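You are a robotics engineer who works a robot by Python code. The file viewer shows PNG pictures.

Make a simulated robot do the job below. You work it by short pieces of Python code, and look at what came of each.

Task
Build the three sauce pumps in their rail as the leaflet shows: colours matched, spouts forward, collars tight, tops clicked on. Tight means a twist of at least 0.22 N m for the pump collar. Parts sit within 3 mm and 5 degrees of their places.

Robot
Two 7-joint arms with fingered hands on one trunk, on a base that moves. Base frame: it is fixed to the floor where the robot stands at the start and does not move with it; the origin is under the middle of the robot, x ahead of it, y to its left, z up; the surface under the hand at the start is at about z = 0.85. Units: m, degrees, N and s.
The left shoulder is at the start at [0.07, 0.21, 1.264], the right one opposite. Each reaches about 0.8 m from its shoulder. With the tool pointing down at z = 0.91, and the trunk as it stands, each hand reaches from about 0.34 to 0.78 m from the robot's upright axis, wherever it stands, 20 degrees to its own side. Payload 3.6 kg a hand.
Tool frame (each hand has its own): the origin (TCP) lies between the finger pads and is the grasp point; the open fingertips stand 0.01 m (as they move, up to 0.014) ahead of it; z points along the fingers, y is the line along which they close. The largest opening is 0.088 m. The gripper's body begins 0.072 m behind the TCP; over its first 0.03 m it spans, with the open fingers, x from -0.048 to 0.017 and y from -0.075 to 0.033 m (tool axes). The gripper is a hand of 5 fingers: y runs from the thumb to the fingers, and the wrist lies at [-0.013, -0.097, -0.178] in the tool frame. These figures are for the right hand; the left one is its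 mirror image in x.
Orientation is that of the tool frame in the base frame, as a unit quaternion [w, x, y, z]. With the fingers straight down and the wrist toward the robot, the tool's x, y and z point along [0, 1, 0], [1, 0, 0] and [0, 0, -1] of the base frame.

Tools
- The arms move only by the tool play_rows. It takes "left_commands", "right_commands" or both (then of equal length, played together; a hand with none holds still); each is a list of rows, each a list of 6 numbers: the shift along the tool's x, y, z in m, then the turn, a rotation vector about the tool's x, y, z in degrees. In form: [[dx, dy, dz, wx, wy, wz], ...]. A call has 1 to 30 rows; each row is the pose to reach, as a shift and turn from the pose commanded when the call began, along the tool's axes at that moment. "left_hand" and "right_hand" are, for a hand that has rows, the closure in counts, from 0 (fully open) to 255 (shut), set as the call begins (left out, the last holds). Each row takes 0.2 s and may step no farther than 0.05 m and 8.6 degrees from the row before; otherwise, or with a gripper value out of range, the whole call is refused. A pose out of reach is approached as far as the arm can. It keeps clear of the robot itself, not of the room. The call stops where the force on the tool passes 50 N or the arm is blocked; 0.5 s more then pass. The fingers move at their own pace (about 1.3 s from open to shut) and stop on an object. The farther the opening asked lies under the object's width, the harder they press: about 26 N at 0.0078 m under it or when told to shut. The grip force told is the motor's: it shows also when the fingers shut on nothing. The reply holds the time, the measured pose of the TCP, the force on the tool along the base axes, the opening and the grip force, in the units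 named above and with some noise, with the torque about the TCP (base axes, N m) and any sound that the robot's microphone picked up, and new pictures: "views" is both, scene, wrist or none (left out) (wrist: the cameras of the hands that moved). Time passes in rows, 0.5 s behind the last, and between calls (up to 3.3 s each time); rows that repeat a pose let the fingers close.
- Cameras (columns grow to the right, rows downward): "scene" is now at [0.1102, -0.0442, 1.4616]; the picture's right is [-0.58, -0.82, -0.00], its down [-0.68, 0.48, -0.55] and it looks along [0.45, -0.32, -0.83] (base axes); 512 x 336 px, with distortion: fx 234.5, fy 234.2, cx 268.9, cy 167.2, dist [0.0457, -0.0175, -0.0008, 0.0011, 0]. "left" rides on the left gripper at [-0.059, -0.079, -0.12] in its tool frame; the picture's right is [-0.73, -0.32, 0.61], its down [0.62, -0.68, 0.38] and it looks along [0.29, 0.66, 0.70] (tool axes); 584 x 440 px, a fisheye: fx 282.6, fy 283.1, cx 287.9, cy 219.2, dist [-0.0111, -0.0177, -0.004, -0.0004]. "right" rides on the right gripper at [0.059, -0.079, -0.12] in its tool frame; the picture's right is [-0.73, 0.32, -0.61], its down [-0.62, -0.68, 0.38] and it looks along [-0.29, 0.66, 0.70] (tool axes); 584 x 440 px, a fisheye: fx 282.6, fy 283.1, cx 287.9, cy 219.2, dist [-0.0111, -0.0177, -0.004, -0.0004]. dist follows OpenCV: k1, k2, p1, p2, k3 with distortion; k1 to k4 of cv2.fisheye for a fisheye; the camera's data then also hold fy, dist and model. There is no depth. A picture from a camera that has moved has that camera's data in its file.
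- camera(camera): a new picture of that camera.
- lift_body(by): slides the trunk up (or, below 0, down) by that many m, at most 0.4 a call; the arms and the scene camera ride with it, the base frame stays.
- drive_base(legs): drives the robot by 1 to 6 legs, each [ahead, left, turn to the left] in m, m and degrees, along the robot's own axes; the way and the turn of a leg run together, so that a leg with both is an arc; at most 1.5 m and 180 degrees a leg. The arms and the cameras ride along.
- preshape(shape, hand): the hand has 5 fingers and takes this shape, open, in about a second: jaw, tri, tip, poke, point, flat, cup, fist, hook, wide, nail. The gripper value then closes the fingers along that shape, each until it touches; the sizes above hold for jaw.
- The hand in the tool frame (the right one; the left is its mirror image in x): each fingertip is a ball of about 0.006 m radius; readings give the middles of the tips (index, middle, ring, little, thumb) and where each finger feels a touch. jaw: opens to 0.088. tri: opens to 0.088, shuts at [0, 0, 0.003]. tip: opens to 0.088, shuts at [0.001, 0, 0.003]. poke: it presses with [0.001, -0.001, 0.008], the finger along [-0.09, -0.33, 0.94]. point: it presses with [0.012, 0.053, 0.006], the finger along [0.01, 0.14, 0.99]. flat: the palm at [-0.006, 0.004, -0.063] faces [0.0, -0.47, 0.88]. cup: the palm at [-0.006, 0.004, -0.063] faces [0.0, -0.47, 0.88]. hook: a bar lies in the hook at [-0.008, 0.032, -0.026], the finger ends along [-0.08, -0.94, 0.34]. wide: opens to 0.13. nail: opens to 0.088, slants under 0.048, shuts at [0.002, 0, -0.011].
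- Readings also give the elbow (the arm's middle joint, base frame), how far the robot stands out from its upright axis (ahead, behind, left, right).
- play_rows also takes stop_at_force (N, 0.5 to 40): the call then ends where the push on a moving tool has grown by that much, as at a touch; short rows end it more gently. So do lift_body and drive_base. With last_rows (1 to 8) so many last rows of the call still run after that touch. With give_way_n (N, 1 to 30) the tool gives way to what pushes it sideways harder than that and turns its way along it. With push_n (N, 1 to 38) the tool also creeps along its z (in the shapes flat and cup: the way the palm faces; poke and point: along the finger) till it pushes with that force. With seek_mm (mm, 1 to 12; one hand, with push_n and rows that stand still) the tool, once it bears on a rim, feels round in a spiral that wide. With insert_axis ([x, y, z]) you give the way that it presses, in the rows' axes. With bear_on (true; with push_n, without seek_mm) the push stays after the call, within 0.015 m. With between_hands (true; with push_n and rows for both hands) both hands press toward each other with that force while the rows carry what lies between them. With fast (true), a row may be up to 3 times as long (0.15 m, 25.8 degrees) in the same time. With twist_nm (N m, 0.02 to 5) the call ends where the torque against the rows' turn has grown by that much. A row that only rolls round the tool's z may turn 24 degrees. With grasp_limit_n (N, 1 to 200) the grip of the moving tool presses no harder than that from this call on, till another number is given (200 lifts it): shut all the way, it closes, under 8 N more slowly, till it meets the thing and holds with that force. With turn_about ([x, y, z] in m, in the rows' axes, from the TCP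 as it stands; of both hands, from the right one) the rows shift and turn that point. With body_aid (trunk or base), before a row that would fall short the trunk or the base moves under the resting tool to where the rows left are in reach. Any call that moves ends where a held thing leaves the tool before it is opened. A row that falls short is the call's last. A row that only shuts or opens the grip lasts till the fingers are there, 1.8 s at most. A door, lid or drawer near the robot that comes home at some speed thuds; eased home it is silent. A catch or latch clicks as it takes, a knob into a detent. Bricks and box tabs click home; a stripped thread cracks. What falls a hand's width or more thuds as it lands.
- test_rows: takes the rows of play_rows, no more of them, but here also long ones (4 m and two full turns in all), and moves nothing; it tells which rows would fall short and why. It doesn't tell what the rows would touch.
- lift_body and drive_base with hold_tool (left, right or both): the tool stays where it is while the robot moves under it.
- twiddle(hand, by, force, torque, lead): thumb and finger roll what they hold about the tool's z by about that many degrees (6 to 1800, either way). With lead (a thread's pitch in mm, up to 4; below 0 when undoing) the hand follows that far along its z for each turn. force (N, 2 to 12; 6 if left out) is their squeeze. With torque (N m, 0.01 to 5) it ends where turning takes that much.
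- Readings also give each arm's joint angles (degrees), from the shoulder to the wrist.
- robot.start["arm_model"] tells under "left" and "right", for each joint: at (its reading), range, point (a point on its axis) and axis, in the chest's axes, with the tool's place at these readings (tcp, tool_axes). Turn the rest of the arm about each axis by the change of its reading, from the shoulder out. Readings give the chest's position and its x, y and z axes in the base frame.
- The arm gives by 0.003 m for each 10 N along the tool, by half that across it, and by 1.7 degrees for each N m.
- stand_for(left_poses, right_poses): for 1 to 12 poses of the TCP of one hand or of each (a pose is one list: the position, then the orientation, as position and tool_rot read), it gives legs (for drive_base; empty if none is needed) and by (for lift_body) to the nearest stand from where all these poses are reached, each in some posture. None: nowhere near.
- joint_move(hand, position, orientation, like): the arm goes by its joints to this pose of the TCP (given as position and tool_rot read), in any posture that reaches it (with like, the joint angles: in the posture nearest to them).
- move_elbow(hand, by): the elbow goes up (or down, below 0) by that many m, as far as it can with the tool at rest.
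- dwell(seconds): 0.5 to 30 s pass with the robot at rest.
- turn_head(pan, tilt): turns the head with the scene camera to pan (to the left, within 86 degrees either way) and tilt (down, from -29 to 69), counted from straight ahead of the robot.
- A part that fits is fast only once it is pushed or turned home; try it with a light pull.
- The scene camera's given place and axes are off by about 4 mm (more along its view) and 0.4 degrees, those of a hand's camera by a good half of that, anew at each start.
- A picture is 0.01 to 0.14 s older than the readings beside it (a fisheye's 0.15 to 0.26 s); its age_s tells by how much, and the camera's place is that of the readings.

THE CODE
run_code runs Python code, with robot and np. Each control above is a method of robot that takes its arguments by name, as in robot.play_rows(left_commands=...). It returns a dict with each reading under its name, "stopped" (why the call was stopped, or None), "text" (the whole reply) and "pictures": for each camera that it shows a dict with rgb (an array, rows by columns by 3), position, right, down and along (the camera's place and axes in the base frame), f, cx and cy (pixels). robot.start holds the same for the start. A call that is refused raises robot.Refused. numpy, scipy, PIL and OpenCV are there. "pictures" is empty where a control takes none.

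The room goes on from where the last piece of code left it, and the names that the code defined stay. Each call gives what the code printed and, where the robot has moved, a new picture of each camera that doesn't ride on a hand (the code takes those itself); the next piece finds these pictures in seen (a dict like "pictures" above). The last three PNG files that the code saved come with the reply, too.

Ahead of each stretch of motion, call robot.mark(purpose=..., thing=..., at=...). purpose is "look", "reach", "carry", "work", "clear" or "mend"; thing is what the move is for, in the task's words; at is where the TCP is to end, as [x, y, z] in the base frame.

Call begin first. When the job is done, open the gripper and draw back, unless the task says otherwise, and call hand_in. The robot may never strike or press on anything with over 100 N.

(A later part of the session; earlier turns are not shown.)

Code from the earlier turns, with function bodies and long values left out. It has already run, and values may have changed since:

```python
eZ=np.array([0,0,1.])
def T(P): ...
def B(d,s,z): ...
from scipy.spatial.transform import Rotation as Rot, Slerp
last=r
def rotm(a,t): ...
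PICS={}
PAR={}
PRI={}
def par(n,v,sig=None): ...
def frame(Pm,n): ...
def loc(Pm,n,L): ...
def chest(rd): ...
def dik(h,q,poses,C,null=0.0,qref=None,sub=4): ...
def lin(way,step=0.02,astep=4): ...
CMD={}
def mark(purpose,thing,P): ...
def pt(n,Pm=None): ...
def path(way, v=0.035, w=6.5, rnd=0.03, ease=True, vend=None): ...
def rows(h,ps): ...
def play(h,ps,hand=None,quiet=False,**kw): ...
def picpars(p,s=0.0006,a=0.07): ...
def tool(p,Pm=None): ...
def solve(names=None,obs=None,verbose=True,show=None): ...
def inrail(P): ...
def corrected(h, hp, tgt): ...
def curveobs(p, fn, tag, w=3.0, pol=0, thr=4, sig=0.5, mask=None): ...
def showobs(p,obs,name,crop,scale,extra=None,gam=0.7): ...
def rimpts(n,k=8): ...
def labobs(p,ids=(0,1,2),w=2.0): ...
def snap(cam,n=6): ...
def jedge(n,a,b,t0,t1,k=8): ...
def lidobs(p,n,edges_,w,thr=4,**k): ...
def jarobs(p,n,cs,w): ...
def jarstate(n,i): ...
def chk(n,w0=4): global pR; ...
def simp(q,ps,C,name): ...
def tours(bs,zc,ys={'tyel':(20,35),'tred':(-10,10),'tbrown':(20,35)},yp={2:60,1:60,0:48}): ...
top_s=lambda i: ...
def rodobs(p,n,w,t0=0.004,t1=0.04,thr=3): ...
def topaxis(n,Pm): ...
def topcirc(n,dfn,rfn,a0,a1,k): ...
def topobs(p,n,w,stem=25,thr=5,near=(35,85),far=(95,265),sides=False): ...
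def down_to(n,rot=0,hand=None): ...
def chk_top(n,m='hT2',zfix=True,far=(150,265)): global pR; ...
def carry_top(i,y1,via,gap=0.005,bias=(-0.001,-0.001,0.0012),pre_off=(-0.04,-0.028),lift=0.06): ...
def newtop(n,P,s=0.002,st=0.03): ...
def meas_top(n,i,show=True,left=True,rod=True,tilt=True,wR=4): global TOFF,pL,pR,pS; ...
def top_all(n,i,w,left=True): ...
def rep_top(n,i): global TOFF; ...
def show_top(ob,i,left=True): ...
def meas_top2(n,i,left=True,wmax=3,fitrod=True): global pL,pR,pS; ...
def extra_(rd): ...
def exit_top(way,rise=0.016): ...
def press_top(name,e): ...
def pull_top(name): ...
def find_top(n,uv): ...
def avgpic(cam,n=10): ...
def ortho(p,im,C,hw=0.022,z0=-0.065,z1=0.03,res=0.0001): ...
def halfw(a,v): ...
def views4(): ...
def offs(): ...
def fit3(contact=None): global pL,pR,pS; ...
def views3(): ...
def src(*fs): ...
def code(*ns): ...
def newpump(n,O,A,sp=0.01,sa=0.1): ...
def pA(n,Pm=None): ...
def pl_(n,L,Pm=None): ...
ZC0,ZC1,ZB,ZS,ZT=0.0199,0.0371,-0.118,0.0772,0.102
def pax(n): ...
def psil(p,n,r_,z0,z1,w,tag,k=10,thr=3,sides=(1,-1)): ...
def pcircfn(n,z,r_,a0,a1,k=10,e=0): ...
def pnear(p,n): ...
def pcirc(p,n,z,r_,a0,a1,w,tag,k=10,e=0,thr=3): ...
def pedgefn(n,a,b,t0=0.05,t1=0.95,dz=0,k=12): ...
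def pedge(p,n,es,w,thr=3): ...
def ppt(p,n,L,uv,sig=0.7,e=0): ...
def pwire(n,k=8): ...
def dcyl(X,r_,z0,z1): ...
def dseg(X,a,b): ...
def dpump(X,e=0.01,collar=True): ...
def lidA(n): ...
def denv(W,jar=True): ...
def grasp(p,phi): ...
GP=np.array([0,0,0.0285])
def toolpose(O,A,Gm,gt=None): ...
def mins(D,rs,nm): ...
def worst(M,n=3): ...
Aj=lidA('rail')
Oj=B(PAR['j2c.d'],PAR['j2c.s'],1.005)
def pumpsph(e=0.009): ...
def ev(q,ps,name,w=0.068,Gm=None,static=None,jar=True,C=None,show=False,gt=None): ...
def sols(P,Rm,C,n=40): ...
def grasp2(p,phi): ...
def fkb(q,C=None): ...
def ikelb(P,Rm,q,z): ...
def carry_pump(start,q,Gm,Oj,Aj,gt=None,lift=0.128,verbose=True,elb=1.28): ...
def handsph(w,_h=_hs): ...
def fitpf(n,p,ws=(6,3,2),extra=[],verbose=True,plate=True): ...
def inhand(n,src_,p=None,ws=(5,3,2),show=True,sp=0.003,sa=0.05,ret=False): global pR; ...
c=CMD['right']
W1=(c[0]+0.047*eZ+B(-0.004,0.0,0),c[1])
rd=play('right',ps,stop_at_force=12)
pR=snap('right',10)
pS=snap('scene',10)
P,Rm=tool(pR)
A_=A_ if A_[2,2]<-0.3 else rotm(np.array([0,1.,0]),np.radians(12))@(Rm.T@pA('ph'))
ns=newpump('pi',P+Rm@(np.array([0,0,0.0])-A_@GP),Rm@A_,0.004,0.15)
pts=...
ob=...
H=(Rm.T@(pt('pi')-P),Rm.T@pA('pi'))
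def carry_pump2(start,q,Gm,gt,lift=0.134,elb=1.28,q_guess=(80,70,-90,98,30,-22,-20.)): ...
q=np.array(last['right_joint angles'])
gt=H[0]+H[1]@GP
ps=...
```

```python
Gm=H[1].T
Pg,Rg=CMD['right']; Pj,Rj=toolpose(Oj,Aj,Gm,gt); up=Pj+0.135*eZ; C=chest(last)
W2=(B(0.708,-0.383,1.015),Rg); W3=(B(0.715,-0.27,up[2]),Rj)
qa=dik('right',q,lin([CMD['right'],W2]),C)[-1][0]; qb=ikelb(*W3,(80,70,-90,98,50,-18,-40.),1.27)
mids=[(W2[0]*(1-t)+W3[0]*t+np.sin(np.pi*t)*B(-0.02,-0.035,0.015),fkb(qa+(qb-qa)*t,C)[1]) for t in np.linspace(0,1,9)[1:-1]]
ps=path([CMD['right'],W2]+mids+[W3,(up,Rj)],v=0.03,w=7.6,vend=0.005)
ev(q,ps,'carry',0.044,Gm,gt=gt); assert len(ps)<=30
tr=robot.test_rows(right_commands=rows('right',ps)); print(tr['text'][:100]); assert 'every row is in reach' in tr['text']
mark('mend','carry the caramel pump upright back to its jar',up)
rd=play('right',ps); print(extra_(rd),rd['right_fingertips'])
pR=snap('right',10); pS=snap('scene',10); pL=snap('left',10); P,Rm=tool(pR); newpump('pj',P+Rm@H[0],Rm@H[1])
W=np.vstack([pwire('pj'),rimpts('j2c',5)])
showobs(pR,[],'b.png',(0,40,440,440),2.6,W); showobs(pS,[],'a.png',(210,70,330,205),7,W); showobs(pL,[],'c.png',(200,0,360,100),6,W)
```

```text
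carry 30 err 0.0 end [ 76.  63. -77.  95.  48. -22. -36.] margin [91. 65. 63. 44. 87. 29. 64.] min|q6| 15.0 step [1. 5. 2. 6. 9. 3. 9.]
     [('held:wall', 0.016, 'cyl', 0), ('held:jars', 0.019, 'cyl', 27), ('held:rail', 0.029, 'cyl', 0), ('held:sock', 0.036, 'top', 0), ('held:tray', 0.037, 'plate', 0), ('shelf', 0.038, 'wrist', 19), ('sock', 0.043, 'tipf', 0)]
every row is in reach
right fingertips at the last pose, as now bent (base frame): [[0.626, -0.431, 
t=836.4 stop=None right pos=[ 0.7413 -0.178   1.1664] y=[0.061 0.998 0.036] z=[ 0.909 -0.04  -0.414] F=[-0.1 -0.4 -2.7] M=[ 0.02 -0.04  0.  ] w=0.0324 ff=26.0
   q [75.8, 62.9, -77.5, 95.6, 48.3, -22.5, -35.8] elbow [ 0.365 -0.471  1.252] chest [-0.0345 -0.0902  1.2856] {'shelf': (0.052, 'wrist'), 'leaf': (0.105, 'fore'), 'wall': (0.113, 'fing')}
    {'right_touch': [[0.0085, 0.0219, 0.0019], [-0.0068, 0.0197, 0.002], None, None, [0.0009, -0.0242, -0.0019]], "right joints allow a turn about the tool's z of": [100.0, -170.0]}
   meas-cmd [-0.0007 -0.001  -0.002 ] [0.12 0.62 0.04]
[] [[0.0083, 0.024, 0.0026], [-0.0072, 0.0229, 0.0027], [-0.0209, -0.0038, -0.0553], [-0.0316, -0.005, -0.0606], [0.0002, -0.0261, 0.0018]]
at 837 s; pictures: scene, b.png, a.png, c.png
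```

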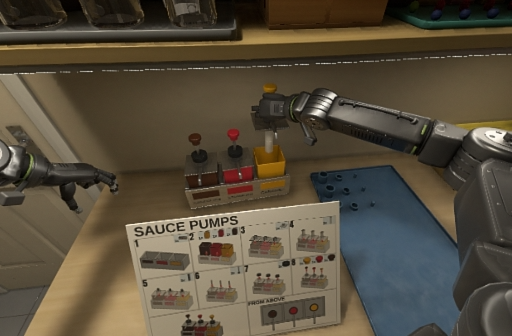

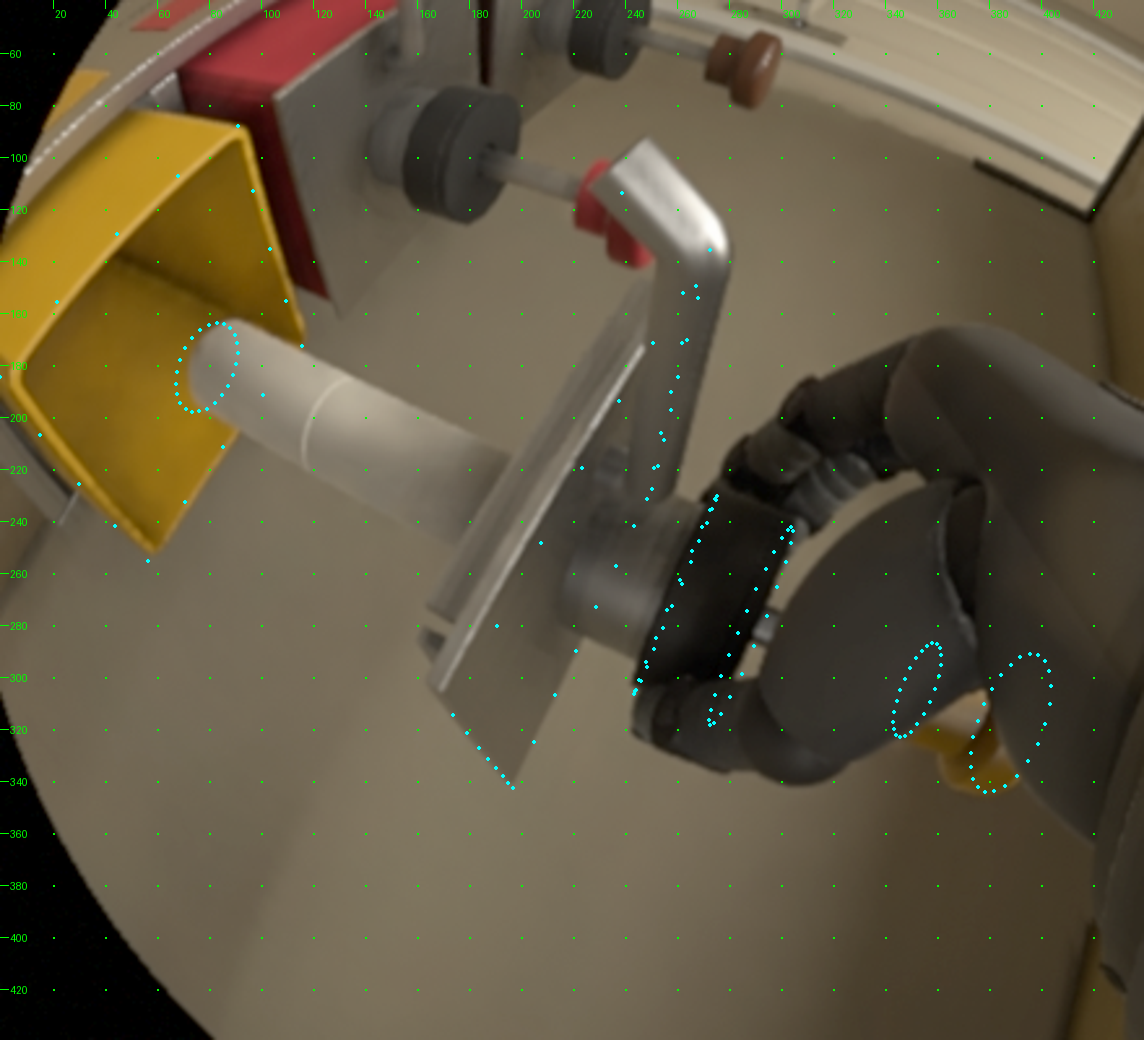

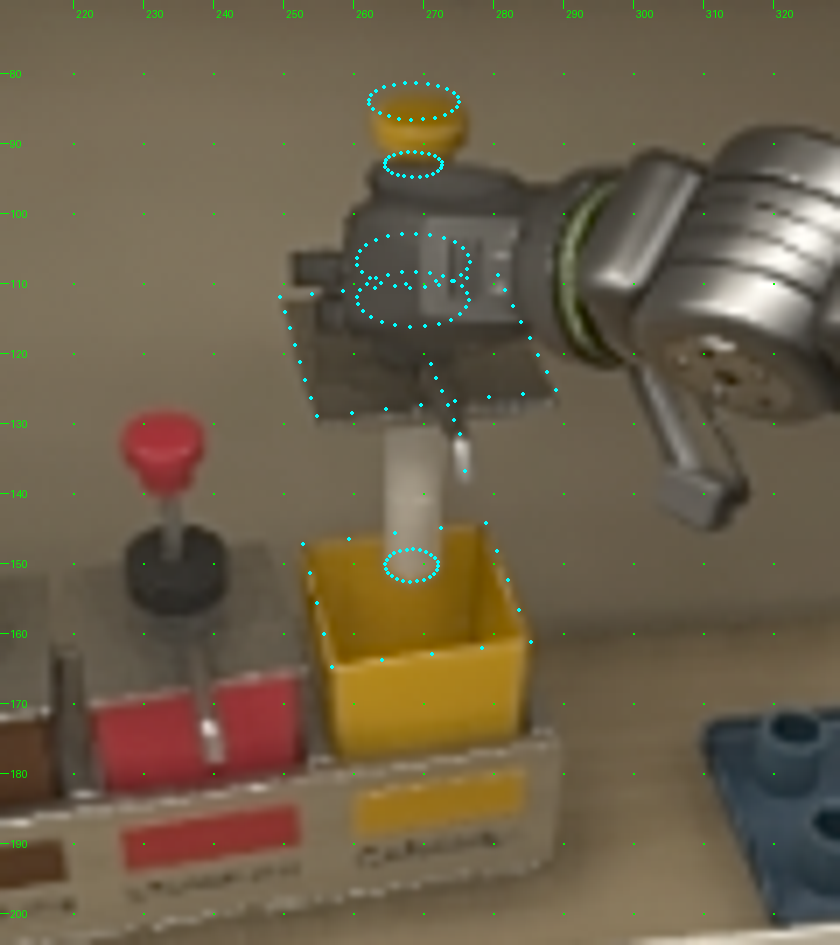

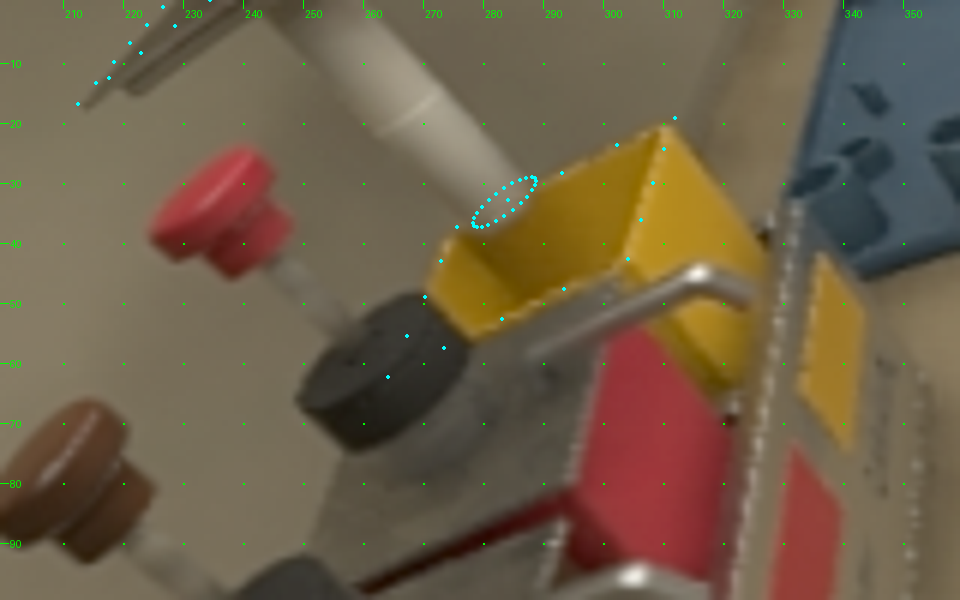

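```python
def jobs(p,es,w,n='j2c'): return [o for o in[curveobs(p,jedge(n,'t'+e[0],'t'+e[1],*(e[2:] or (0.1,0.9))),'j'+e[0]+e[1],w=w,pol=0,thr=4) for e in es] if len(o[2])]
def regpics(jR,lidR=[('FR','BR')],verbose=False):
    for w in(5,3,2):
        ob=labobs(pS,w=1.5)+labobs(pL,w=2)+jR(w)+lidobs(pR,'m1',lidR,w)
        ob=[o for o in ob if len(o[2])]; solve(picpars(pR)+picpars(pS)+picpars(pL),ob,verbose=verbose and w==2)
    return ob
def repj(n):
    c=inrail(pt(n))[0]-[0,-PAR['rail.p'],0]; A=pA(n); Ar=lidA('rail').T@A
    print(n,'plate back,left,z',(c*1e3).round(1),'tilt back,left',np.degrees(Ar[:2,2]).round(2),'yaw',np.degrees(np.arctan2(Ar[1,0],Ar[0,0])).round(2)); jarstate('j2c',2)
for k in picpars(pR): PRI[k]=(PRI[k][0],PRI[k][1]*3)
ob0=regpics(lambda w:jobs(pR,[('FR','BR'),('BR','BL',0.05,0.4),('BL','FL')],w),verbose=True)
P,Rm=tool(pR); ns=newpump('pj',P+Rm@H[0],Rm@H[1],0.004,0.06)
for w in(8,4,2):
    ob=psil(pR,'pj',0.0124,-0.1,-0.045,w,'cy',12)+pcirc(pR,'pj',ZC0,0.0229,-45,45,min(w,3),'c0',10)+pedge(pR,'pj',[('FL','FR',0.35,0.97,0),('FR','BR',0.1,0.9,0),('BR','BL',0.03,0.2,0)],min(w,6),2)
    ob+=psil(pS,'pj',0.0124,-0.1,-0.06,1.5,'cy',8)+psil(pL,'pj',0.0124,-0.1,-0.05,2,'cy',8)+pedge(pS,'pj',[('FL','FR',0.03,0.2,-0.001),('FL','FR',0.65,0.97,-0.001),('FL','BL',0.05,0.6),('FR','BR',0.03,0.3)],1.5,2)
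    solve(ns[:6]+picpars(pR)+picpars(pS)+picpars(pL),ob+ob0,verbose=w==2)
P,Rm=tool(pR); H=(Rm.T@(pt('pj')-P),Rm.T@pA('pj')); print('collar in tool',(H[0]+H[1]@GP).round(4),'axis',H[1][:,2].round(3),'back',H[1][:,0].round(3)); repj('pj')
showobs(pR,ob+ob0,'b.png',(0,60,330,360),3.4,pwire('pj')); showobs(pS,ob+ob0,'a.png',(210,70,330,205),7,pwire('pj'))
```

```text
S_524:lab0=0.15 S_524:lab1=0.18 S_524:lab2=0.23 L_525:lab0=0.17 L_525:lab1=0.20 L_525:lab2=0.28 R_523:jFRBR=0.25 R_523:jBRBL=0.51 R_523:jBLFL=0.18 R_523:m1FRBR=0.47

R_523:cy1=0.18 R_523:cy-1=0.27 R_523:c0=1.90 R_523:FLFR=0.37 R_523:FRBR=0.20 R_523:BRBL=0.09 S_524:cy1=0.32 S_524:cy-1=0.22 L_525:cy1=0.60 S_524:FLFR=0.20 S_524:FLFR=0.32 S_524:FLBL=0.33 S_524:FRBR=0.29 S_524:lab0=0.14 S_524:lab1=0.21 S_524:lab2=0.24 L_525:lab0=0.17 L_525:lab1=0.21 L_525:lab2=0.27 R_523:jFRBR=0.30 R_523:jBRBL=0.49 R_523:jBLFL=0.18 R_523:m1FRBR=0.43
pj.d=0.7348(0.4); pj.s=-0.1781(0.3); pj.z=1.1391(0.3); pj.wx=0.0130(2.5); pj.wy=-0.0115(2.5); pj.wz=-0.0084(3.7)
collar in tool [ 0.0011 -0.0017 -0.0032] axis [-0.909  0.013 -0.416] back [-0.411  0.124  0.903]
pj plate back,left,z [  -5.6    0.7 1139.1] tilt back,left [ 0.13 -1.01] yaw -0.7
j2c jar back,left [1.5 0.5] yaw -1.01
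at 837 s; pictures: b.png, a.png
```

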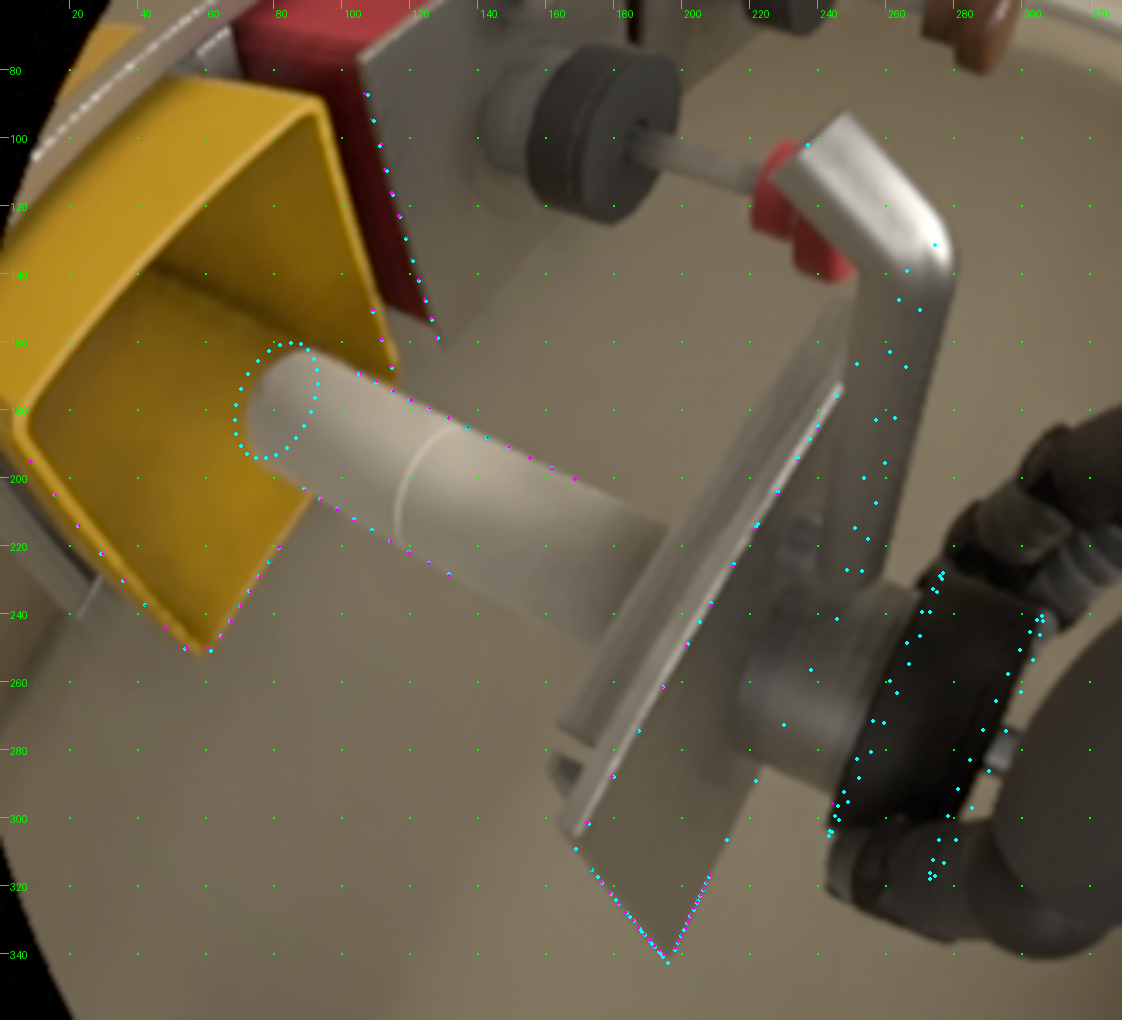

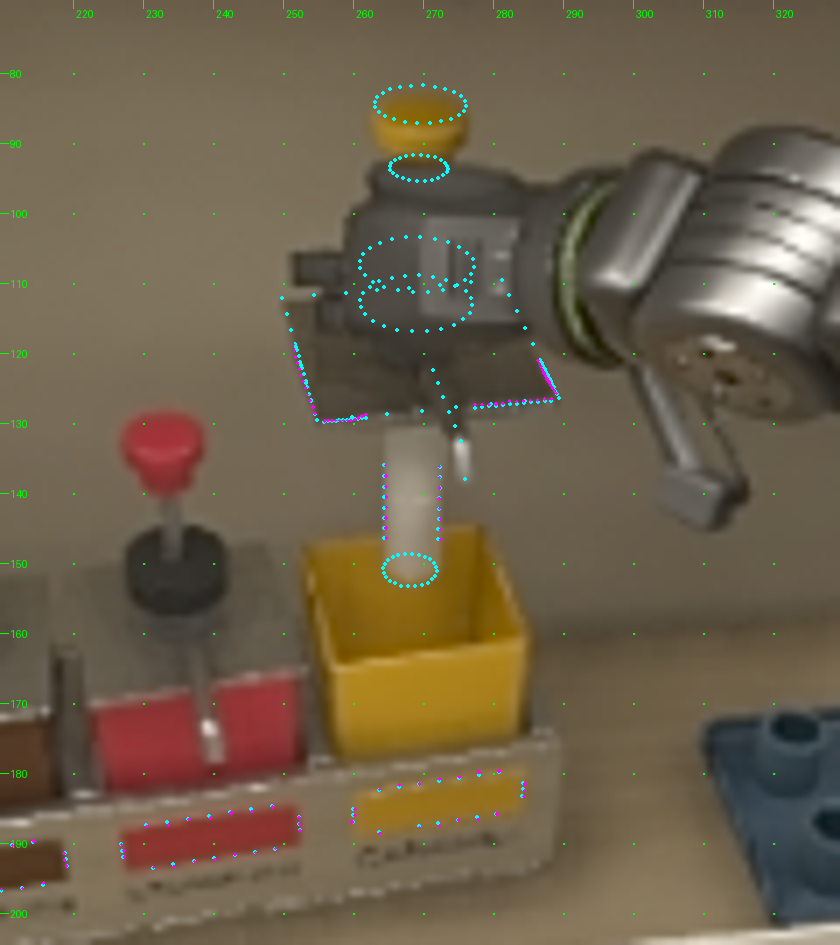

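```python
def pumptarget(n,p,z,off=(0,0),dyaw=0,lev=1.0):
    P,Rm=tool(p); A=pA(n); At=rotm(eZ,np.radians(dyaw))@lidA('j2c'); rv=Rot.from_matrix(At@A.T).as_rotvec(); rv[:2]*=lev; dR=Rot.from_rotvec(rv).as_matrix()
    o,f,l=frame(PAR,'rail'); Ot=B(PAR['j2c.d'],PAR['j2c.s'],z)+off[0]*f+off[1]*l
    return corrected('right',p,(Ot+dR@(P-pt(n)),dR@Rm))
tg=pumptarget('pj',pR,1.026,off=(-0.001,0)); c=CMD['right']; print(T(tg[0]-c[0]).round(4))
mid=(tg[0]+(c[0][2]-tg[0][2]-0.04)*eZ,tg[1])
ps=path([c,mid,tg],v=0.018,rnd=0.02,vend=0.004); q=np.array(last['right_joint angles'])
ev(q,ps,'lower',0.044,H[1].T,jar=False,gt=H[0]+H[1]@GP)
mark('mend','lower the caramel pump into its jar',tg[0]-0.02*eZ)
rd=play('right',ps); print(extra_(rd),rd['right_fingertips'])
pR=snap('right',10); pS=snap('scene',10); pL=snap('left',10); P,Rm=tool(pR); newpump('pk',P+Rm@H[0],Rm@H[1])
W=np.vstack([pwire('pk'),rimpts('j2c',5)])
showobs(pR,[],'b.png',(60,40,420,380),3.2,W); showobs(pS,[],'a.png',(210,100,330,205),8,W); showobs(pL,[],'c.png',(220,0,350,90),8,W)
```

```text
[ 0.006   0.0007 -0.1131]
lower 8 err 0.0 end [ 56.  57. -69.  87.  27. -14. -27.] margin [ 95.  80.  70.  50. 117.  60. 137.] min|q6| 14.0 step [3. 1. 2. 1. 3. 1. 2.]
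     [('held:rail', -0.039, 'cyl', 7), ('held:red', 0.018, 'plate', 7), ('held:jars', 0.021, 'plate', 7), ('leaf', 0.034, 'fore', 7), ('jars', 0.038, 'tipf', 7), ('red', 0.042, 'fing', 7), ('held:table', 0.059, 'cyl', 7)]
t=838.6 stop=None right pos=[ 0.7462 -0.1763  1.0532] y=[0.067 0.998 0.016] z=[ 0.912 -0.055 -0.407] F=[ 0.2  0.4 -3.5] M=[ 0.02 -0.05  0.02] w=0.0319 ff=25.9
   q [55.7, 56.7, -68.0, 87.7, 27.0, -14.5, -26.7] elbow [ 0.363 -0.456  1.186] chest [-0.0345 -0.0902  1.2856] {'shelf': (0.157, 'fore'), 'leaf': (0.032, 'fore'), 'wall': (0.108, 'fing')}
    {'right_touch': [[0.0071, 0.0223, 0.0025], [-0.0059, 0.02, 0.002], None, None, [-0.0002, -0.0235, -0.0015]], "right joints allow a turn about the tool's z of": [80.0, -180.0]}
   meas-cmd [-0.0018  0.     -0.0021] [-0.08  0.47 -0.06]
[] [[0.0067, 0.0238, 0.0023], [-0.0072, 0.0229, 0.0027], [-0.0209, -0.0038, -0.0553], [-0.0316, -0.005, -0.0606], [0.0002, -0.0261, 0.0018]]
at 839 s; pictures: scene, b.png, a.png, c.png
```

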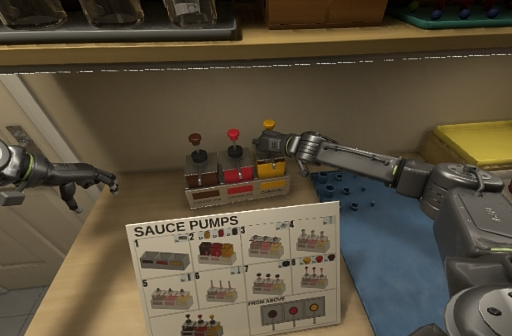

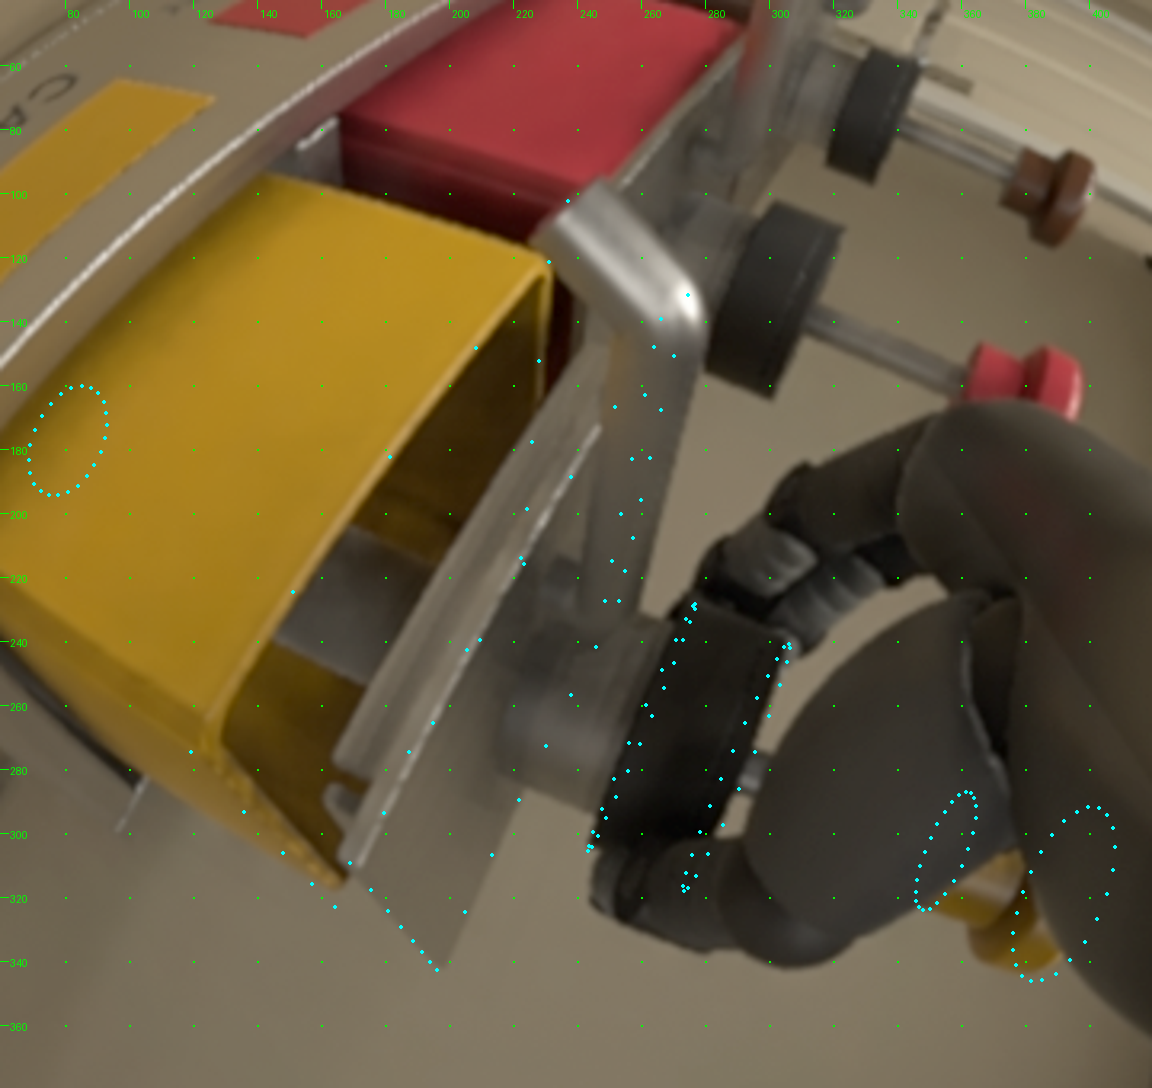

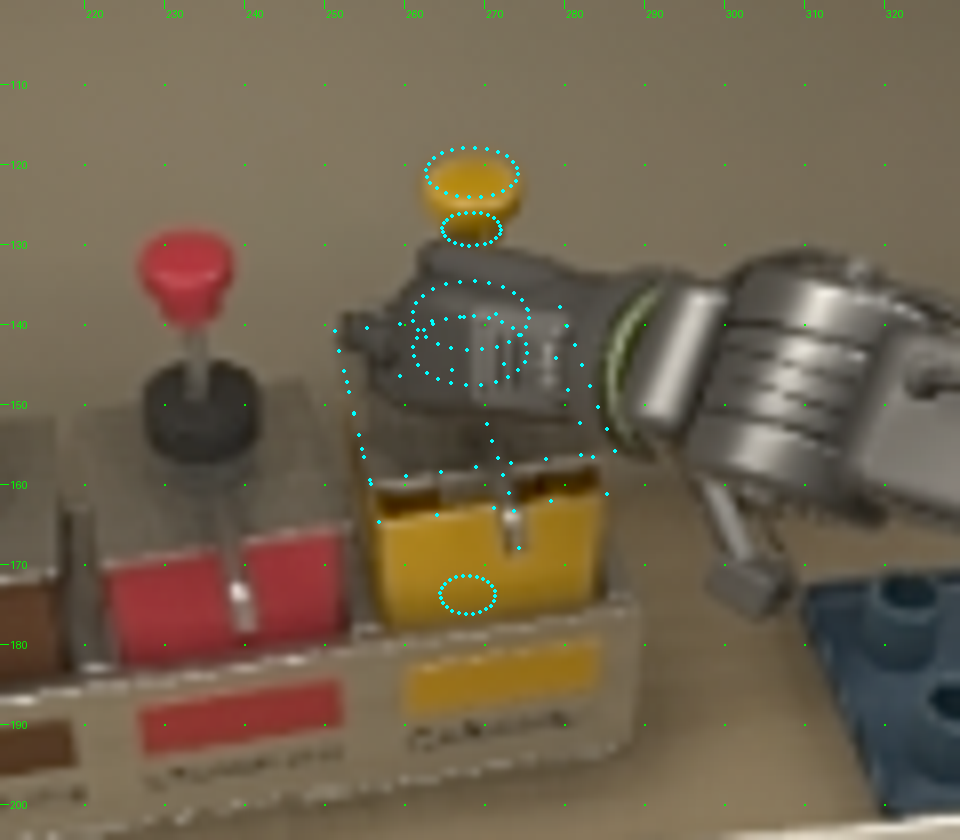

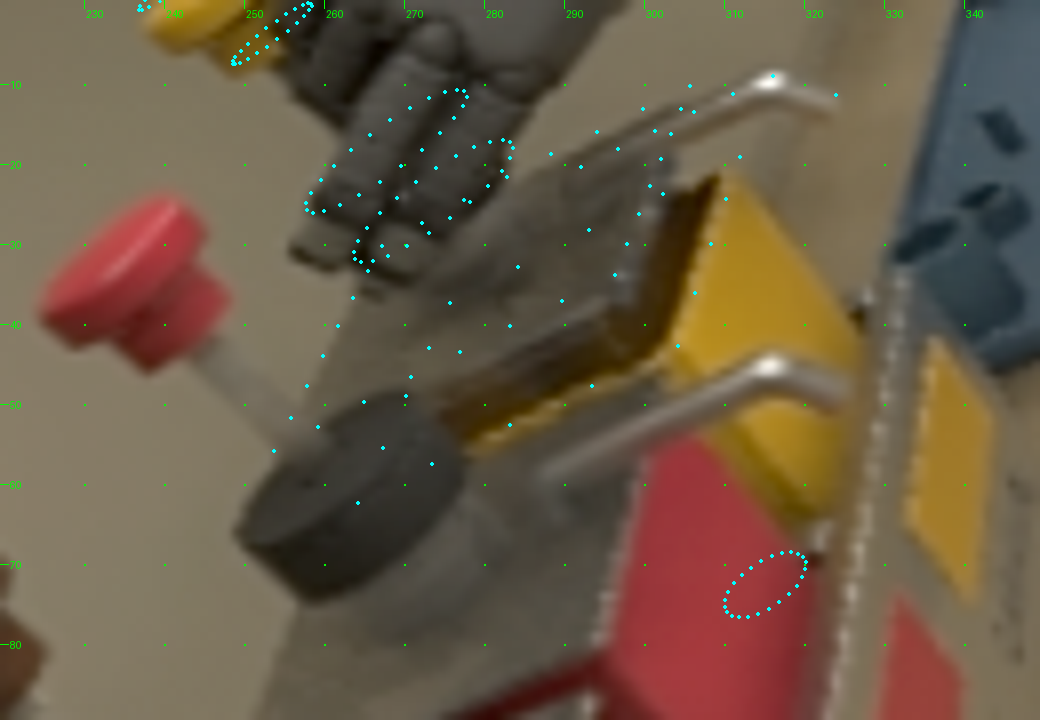

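```python
showobs(pR,[],'a.png',(100,190,230,350),7,None); showobs(pR,[],'c.png',(180,95,290,215),8,None)
for k in picpars(pR): PRI[k]=(PRI[k][0],PRI[k][1]*3)
for w in(6,3,2):
    ob0=[o for o in labobs(pS,w=1.5)+labobs(pL,w=2)+labobs(pR,(2,),w=w) if len(o[2])]+jobs(pR,[('FL','FR',0.1,0.9),('FR','BR',0.15,0.9)],w)+jarobs(pR,'j2c',[('FL',)],w)
    solve(picpars(pR)+picpars(pS)+picpars(pL),ob0,verbose=w==2)
showobs(pR,ob0,'b.png',(20,40,320,350),3.6,rimpts('j2c',2))
```

```text
S_527:lab0=0.15 S_527:lab1=0.18 S_527:lab2=0.26 L_528:lab0=0.13 L_528:lab1=0.19 L_528:lab2=0.30 R_526:lab2=0.17 R_526:jFLFR=0.30 R_526:jFRBR=1.46
at 839 s; pictures: a.png, c.png, b.png
```

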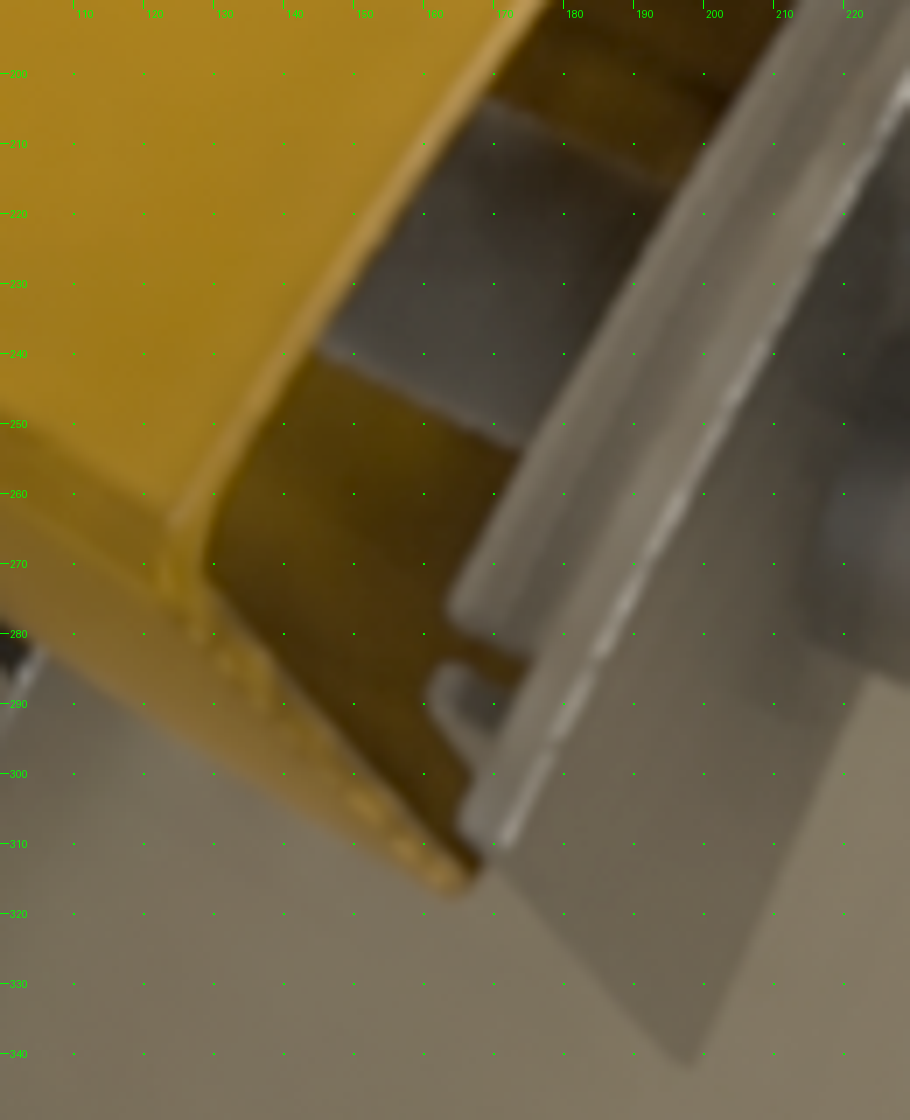

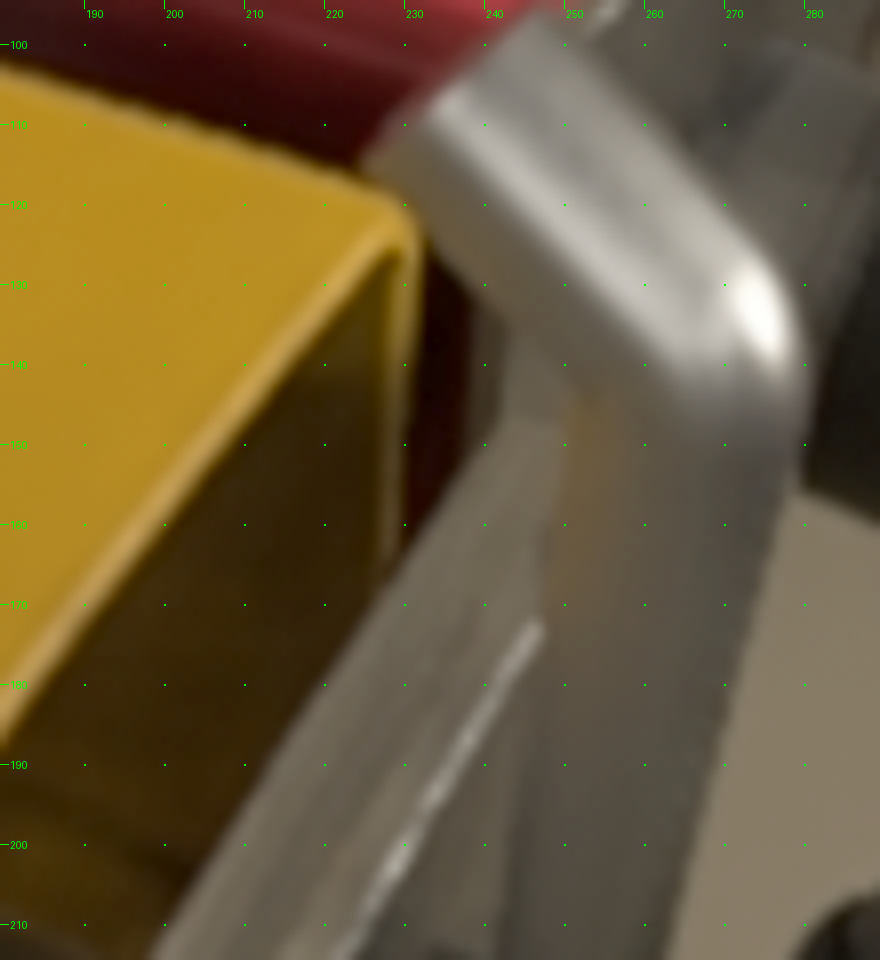

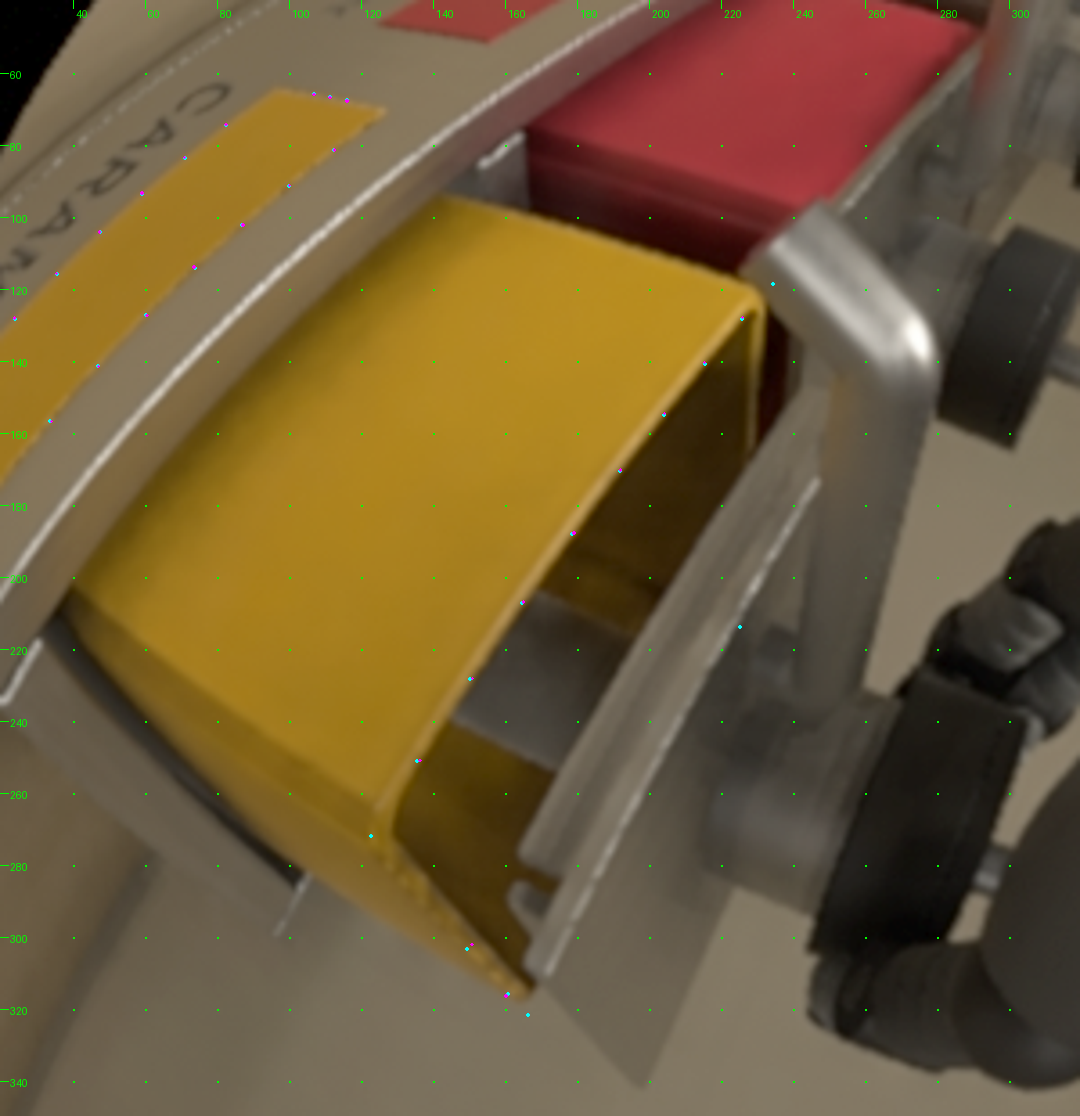

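```python
par('jar.wi',0.0435,0.002); par('jar.wo',0.046,0.002); par('jar.zr',1.002,0.001); par('lid.ws',0.0415,0.002); par('lid.zs',-0.010,0.002); par('lid.w2',0.0488,0.0005)
def sq(c): return np.array([1 if c[0]=='B' else -1,1 if c[1]=='L' else -1],float)
def rimfn(n,a,b,key,t0,t1,k=10):
    t=np.linspace(t0,t1,k)[:,None]
    def f(Pm):
        A_,B_=loc(Pm,n,[np.r_[sq(a)*Pm[key],Pm['jar.zr']],np.r_[sq(b)*Pm[key],Pm['jar.zr']]]); return A_+(B_-A_)*t,np.tile((B_-A_)/np.linalg.norm(B_-A_),(k,1))
    return f
def rimobs(p,es,w,n='j2c',thr=4): return [o for o in[curveobs(p,rimfn(n,a,b,'jar.w'+io,t0,t1),io+a+b,w=w,pol=0,thr=thr) for io,a,b,t0,t1 in es] if len(o[2])]
def sqfn(n,a,b,wk,zk,t0,t1,k=12):
    t=np.linspace(t0,t1,k)[:,None]
    def f(Pm):
        z=Pm[zk] if isinstance(zk,str) else zk
        A_,B_=pl_(n,[np.r_[sq(a)*Pm[wk],z],np.r_[sq(b)*Pm[wk],z]],Pm); return A_+(B_-A_)*t,np.tile((B_-A_)/np.linalg.norm(B_-A_),(k,1))
    return f
def sqobs(p,n,es,w,thr=2.5): return [o for o in[curveobs(p,sqfn(n,a,b,wk,zk,t0,t1),wk[4:]+a+b,w=w,pol=0,thr=thr) for a,b,wk,zk,t0,t1 in es] if len(o[2])]
pA_=PICS['R_523']
P,Rm=tool(pR); ns=newpump('pk',P+Rm@H[0],Rm@H[1],0.003,0.03)[:6]; nj=['j2c.d','j2c.s','j2c.a']
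for k in nj: PRI[k]=(PAR[k],0.0007 if k[-1]!='a' else 0.015)
def cornerobs(p,n,c,uv,sig=0.7): return [(p,lambda Pm:pl_(n,np.r_[sq(c)*Pm['lid.w2'],0],Pm),np.array([uv],float),None,sig,'c'+c)]
cpts=cornerobs(pR,'pk','BR',(198.3,342.3))+cornerobs(pR,'pk','FR',(171.3,311.8))
for w in(3,2,1.5):
    oj=rimobs(pR,[('i','FL','FR',0.1,0.9),('i','FR','BR',0.1,0.85),('i','FL','BL',0.08,0.3),('o','FL','BL',0.08,0.3)],w)+rimobs(pA_,[('i','FL','FR',0.1,0.9),('i','FR','BR',0.1,0.9),('o','BR','BL',0.08,0.4),('o','FL','BL',0.1,0.9),('o','FR','BR',0.3,0.9)],min(w,2))
    oj+=rimobs(pL,[('i','FL','FR',0.1,0.9),('i','FL','BL',0.1,0.5)],1.5)+rimobs(pS,[('i','FL','FR',0.05,0.4),('i','FL','FR',0.7,0.95)],1.2)
    op=sqobs(pR,'pk',[('FR','BR','lid.w2',0,0.1,0.9),('BR','BL','lid.w2',0,0.03,0.2),('FL','FR','lid.w2',0,0.4,0.97),('FL','FR','lid.ws','lid.zs',0.15,0.9)],w+1)+psil(pR,'pk',0.0126,-0.035,-0.017,w+1,'cy',6)+pcirc(pR,'pk',ZC0,0.0229,-45,45,w,'c0',10)
    op+=sqobs(pL,'pk',[('FL','BL','lid.ws','lid.zs',0.1,0.5),('FL','FR','lid.ws','lid.zs',0.1,0.9),('BL','BR','lid.w2',0,0.1,0.5)],1.5)+sqobs(pS,'pk',[('FL','FR','lid.ws','lid.zs',0.05,0.3),('FL','FR','lid.ws','lid.zs',0.7,0.95),('FL','BL','lid.w2',0,0.05,0.6)],1.2)
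    ol=[o for o in labobs(pS,w=1.5)+labobs(pL,w=2)+labobs(pR,(2,),w=2) if len(o[2])]+lidobs(pA_,'m1',[('FR','BR')],2)
    solve(ns+nj+['jar.wi','jar.wo','jar.zr','lid.ws','lid.zs','lid.w2']+picpars(pR)+picpars(pS)+picpars(pL)+picpars(pA_),oj+op+ol+cpts,verbose=w==1.5)
repj('pk'); ob=oj+op+ol
showobs(pR,ob,'b.png',(100,100,310,355),4.4); showobs(pL,ob,'c.png',(245,0,335,70),11); showobs(pA_,ob,'a.png',(0,70,140,270),5)
```

```text
R_526:iFLBL=0.96 R_526:cy1=0.71 R_526:cBR=1.02 R_526:cFR=1.58
pk.d=0.7416(0.5); pk.s=-0.1807(0.2); pk.z=1.0259(0.3); pk.wx=-0.0222(2.8); pk.wy=0.0039(2.4); pk.wz=0.0066(3.5); j2c.d=0.7418(0.4); j2c.s=-0.1769(0.2); j2c.a=0.0618(3.0); jar.wi=0.0443(0.2); jar.wo=0.0463(0.2); jar.zr=1.0019(0.2); lid.ws=0.0436(0.7); lid.zs=-0.0100(0.3); lid.w2=0.0475(0.2)
pk plate back,left,z [   1.    -2.3 1025.9] tilt back,left [-0.61  0.88] yaw -0.54
j2c jar back,left [1.4 1.4] yaw -0.55
at 839 s; pictures: b.png, c.png, a.png
```

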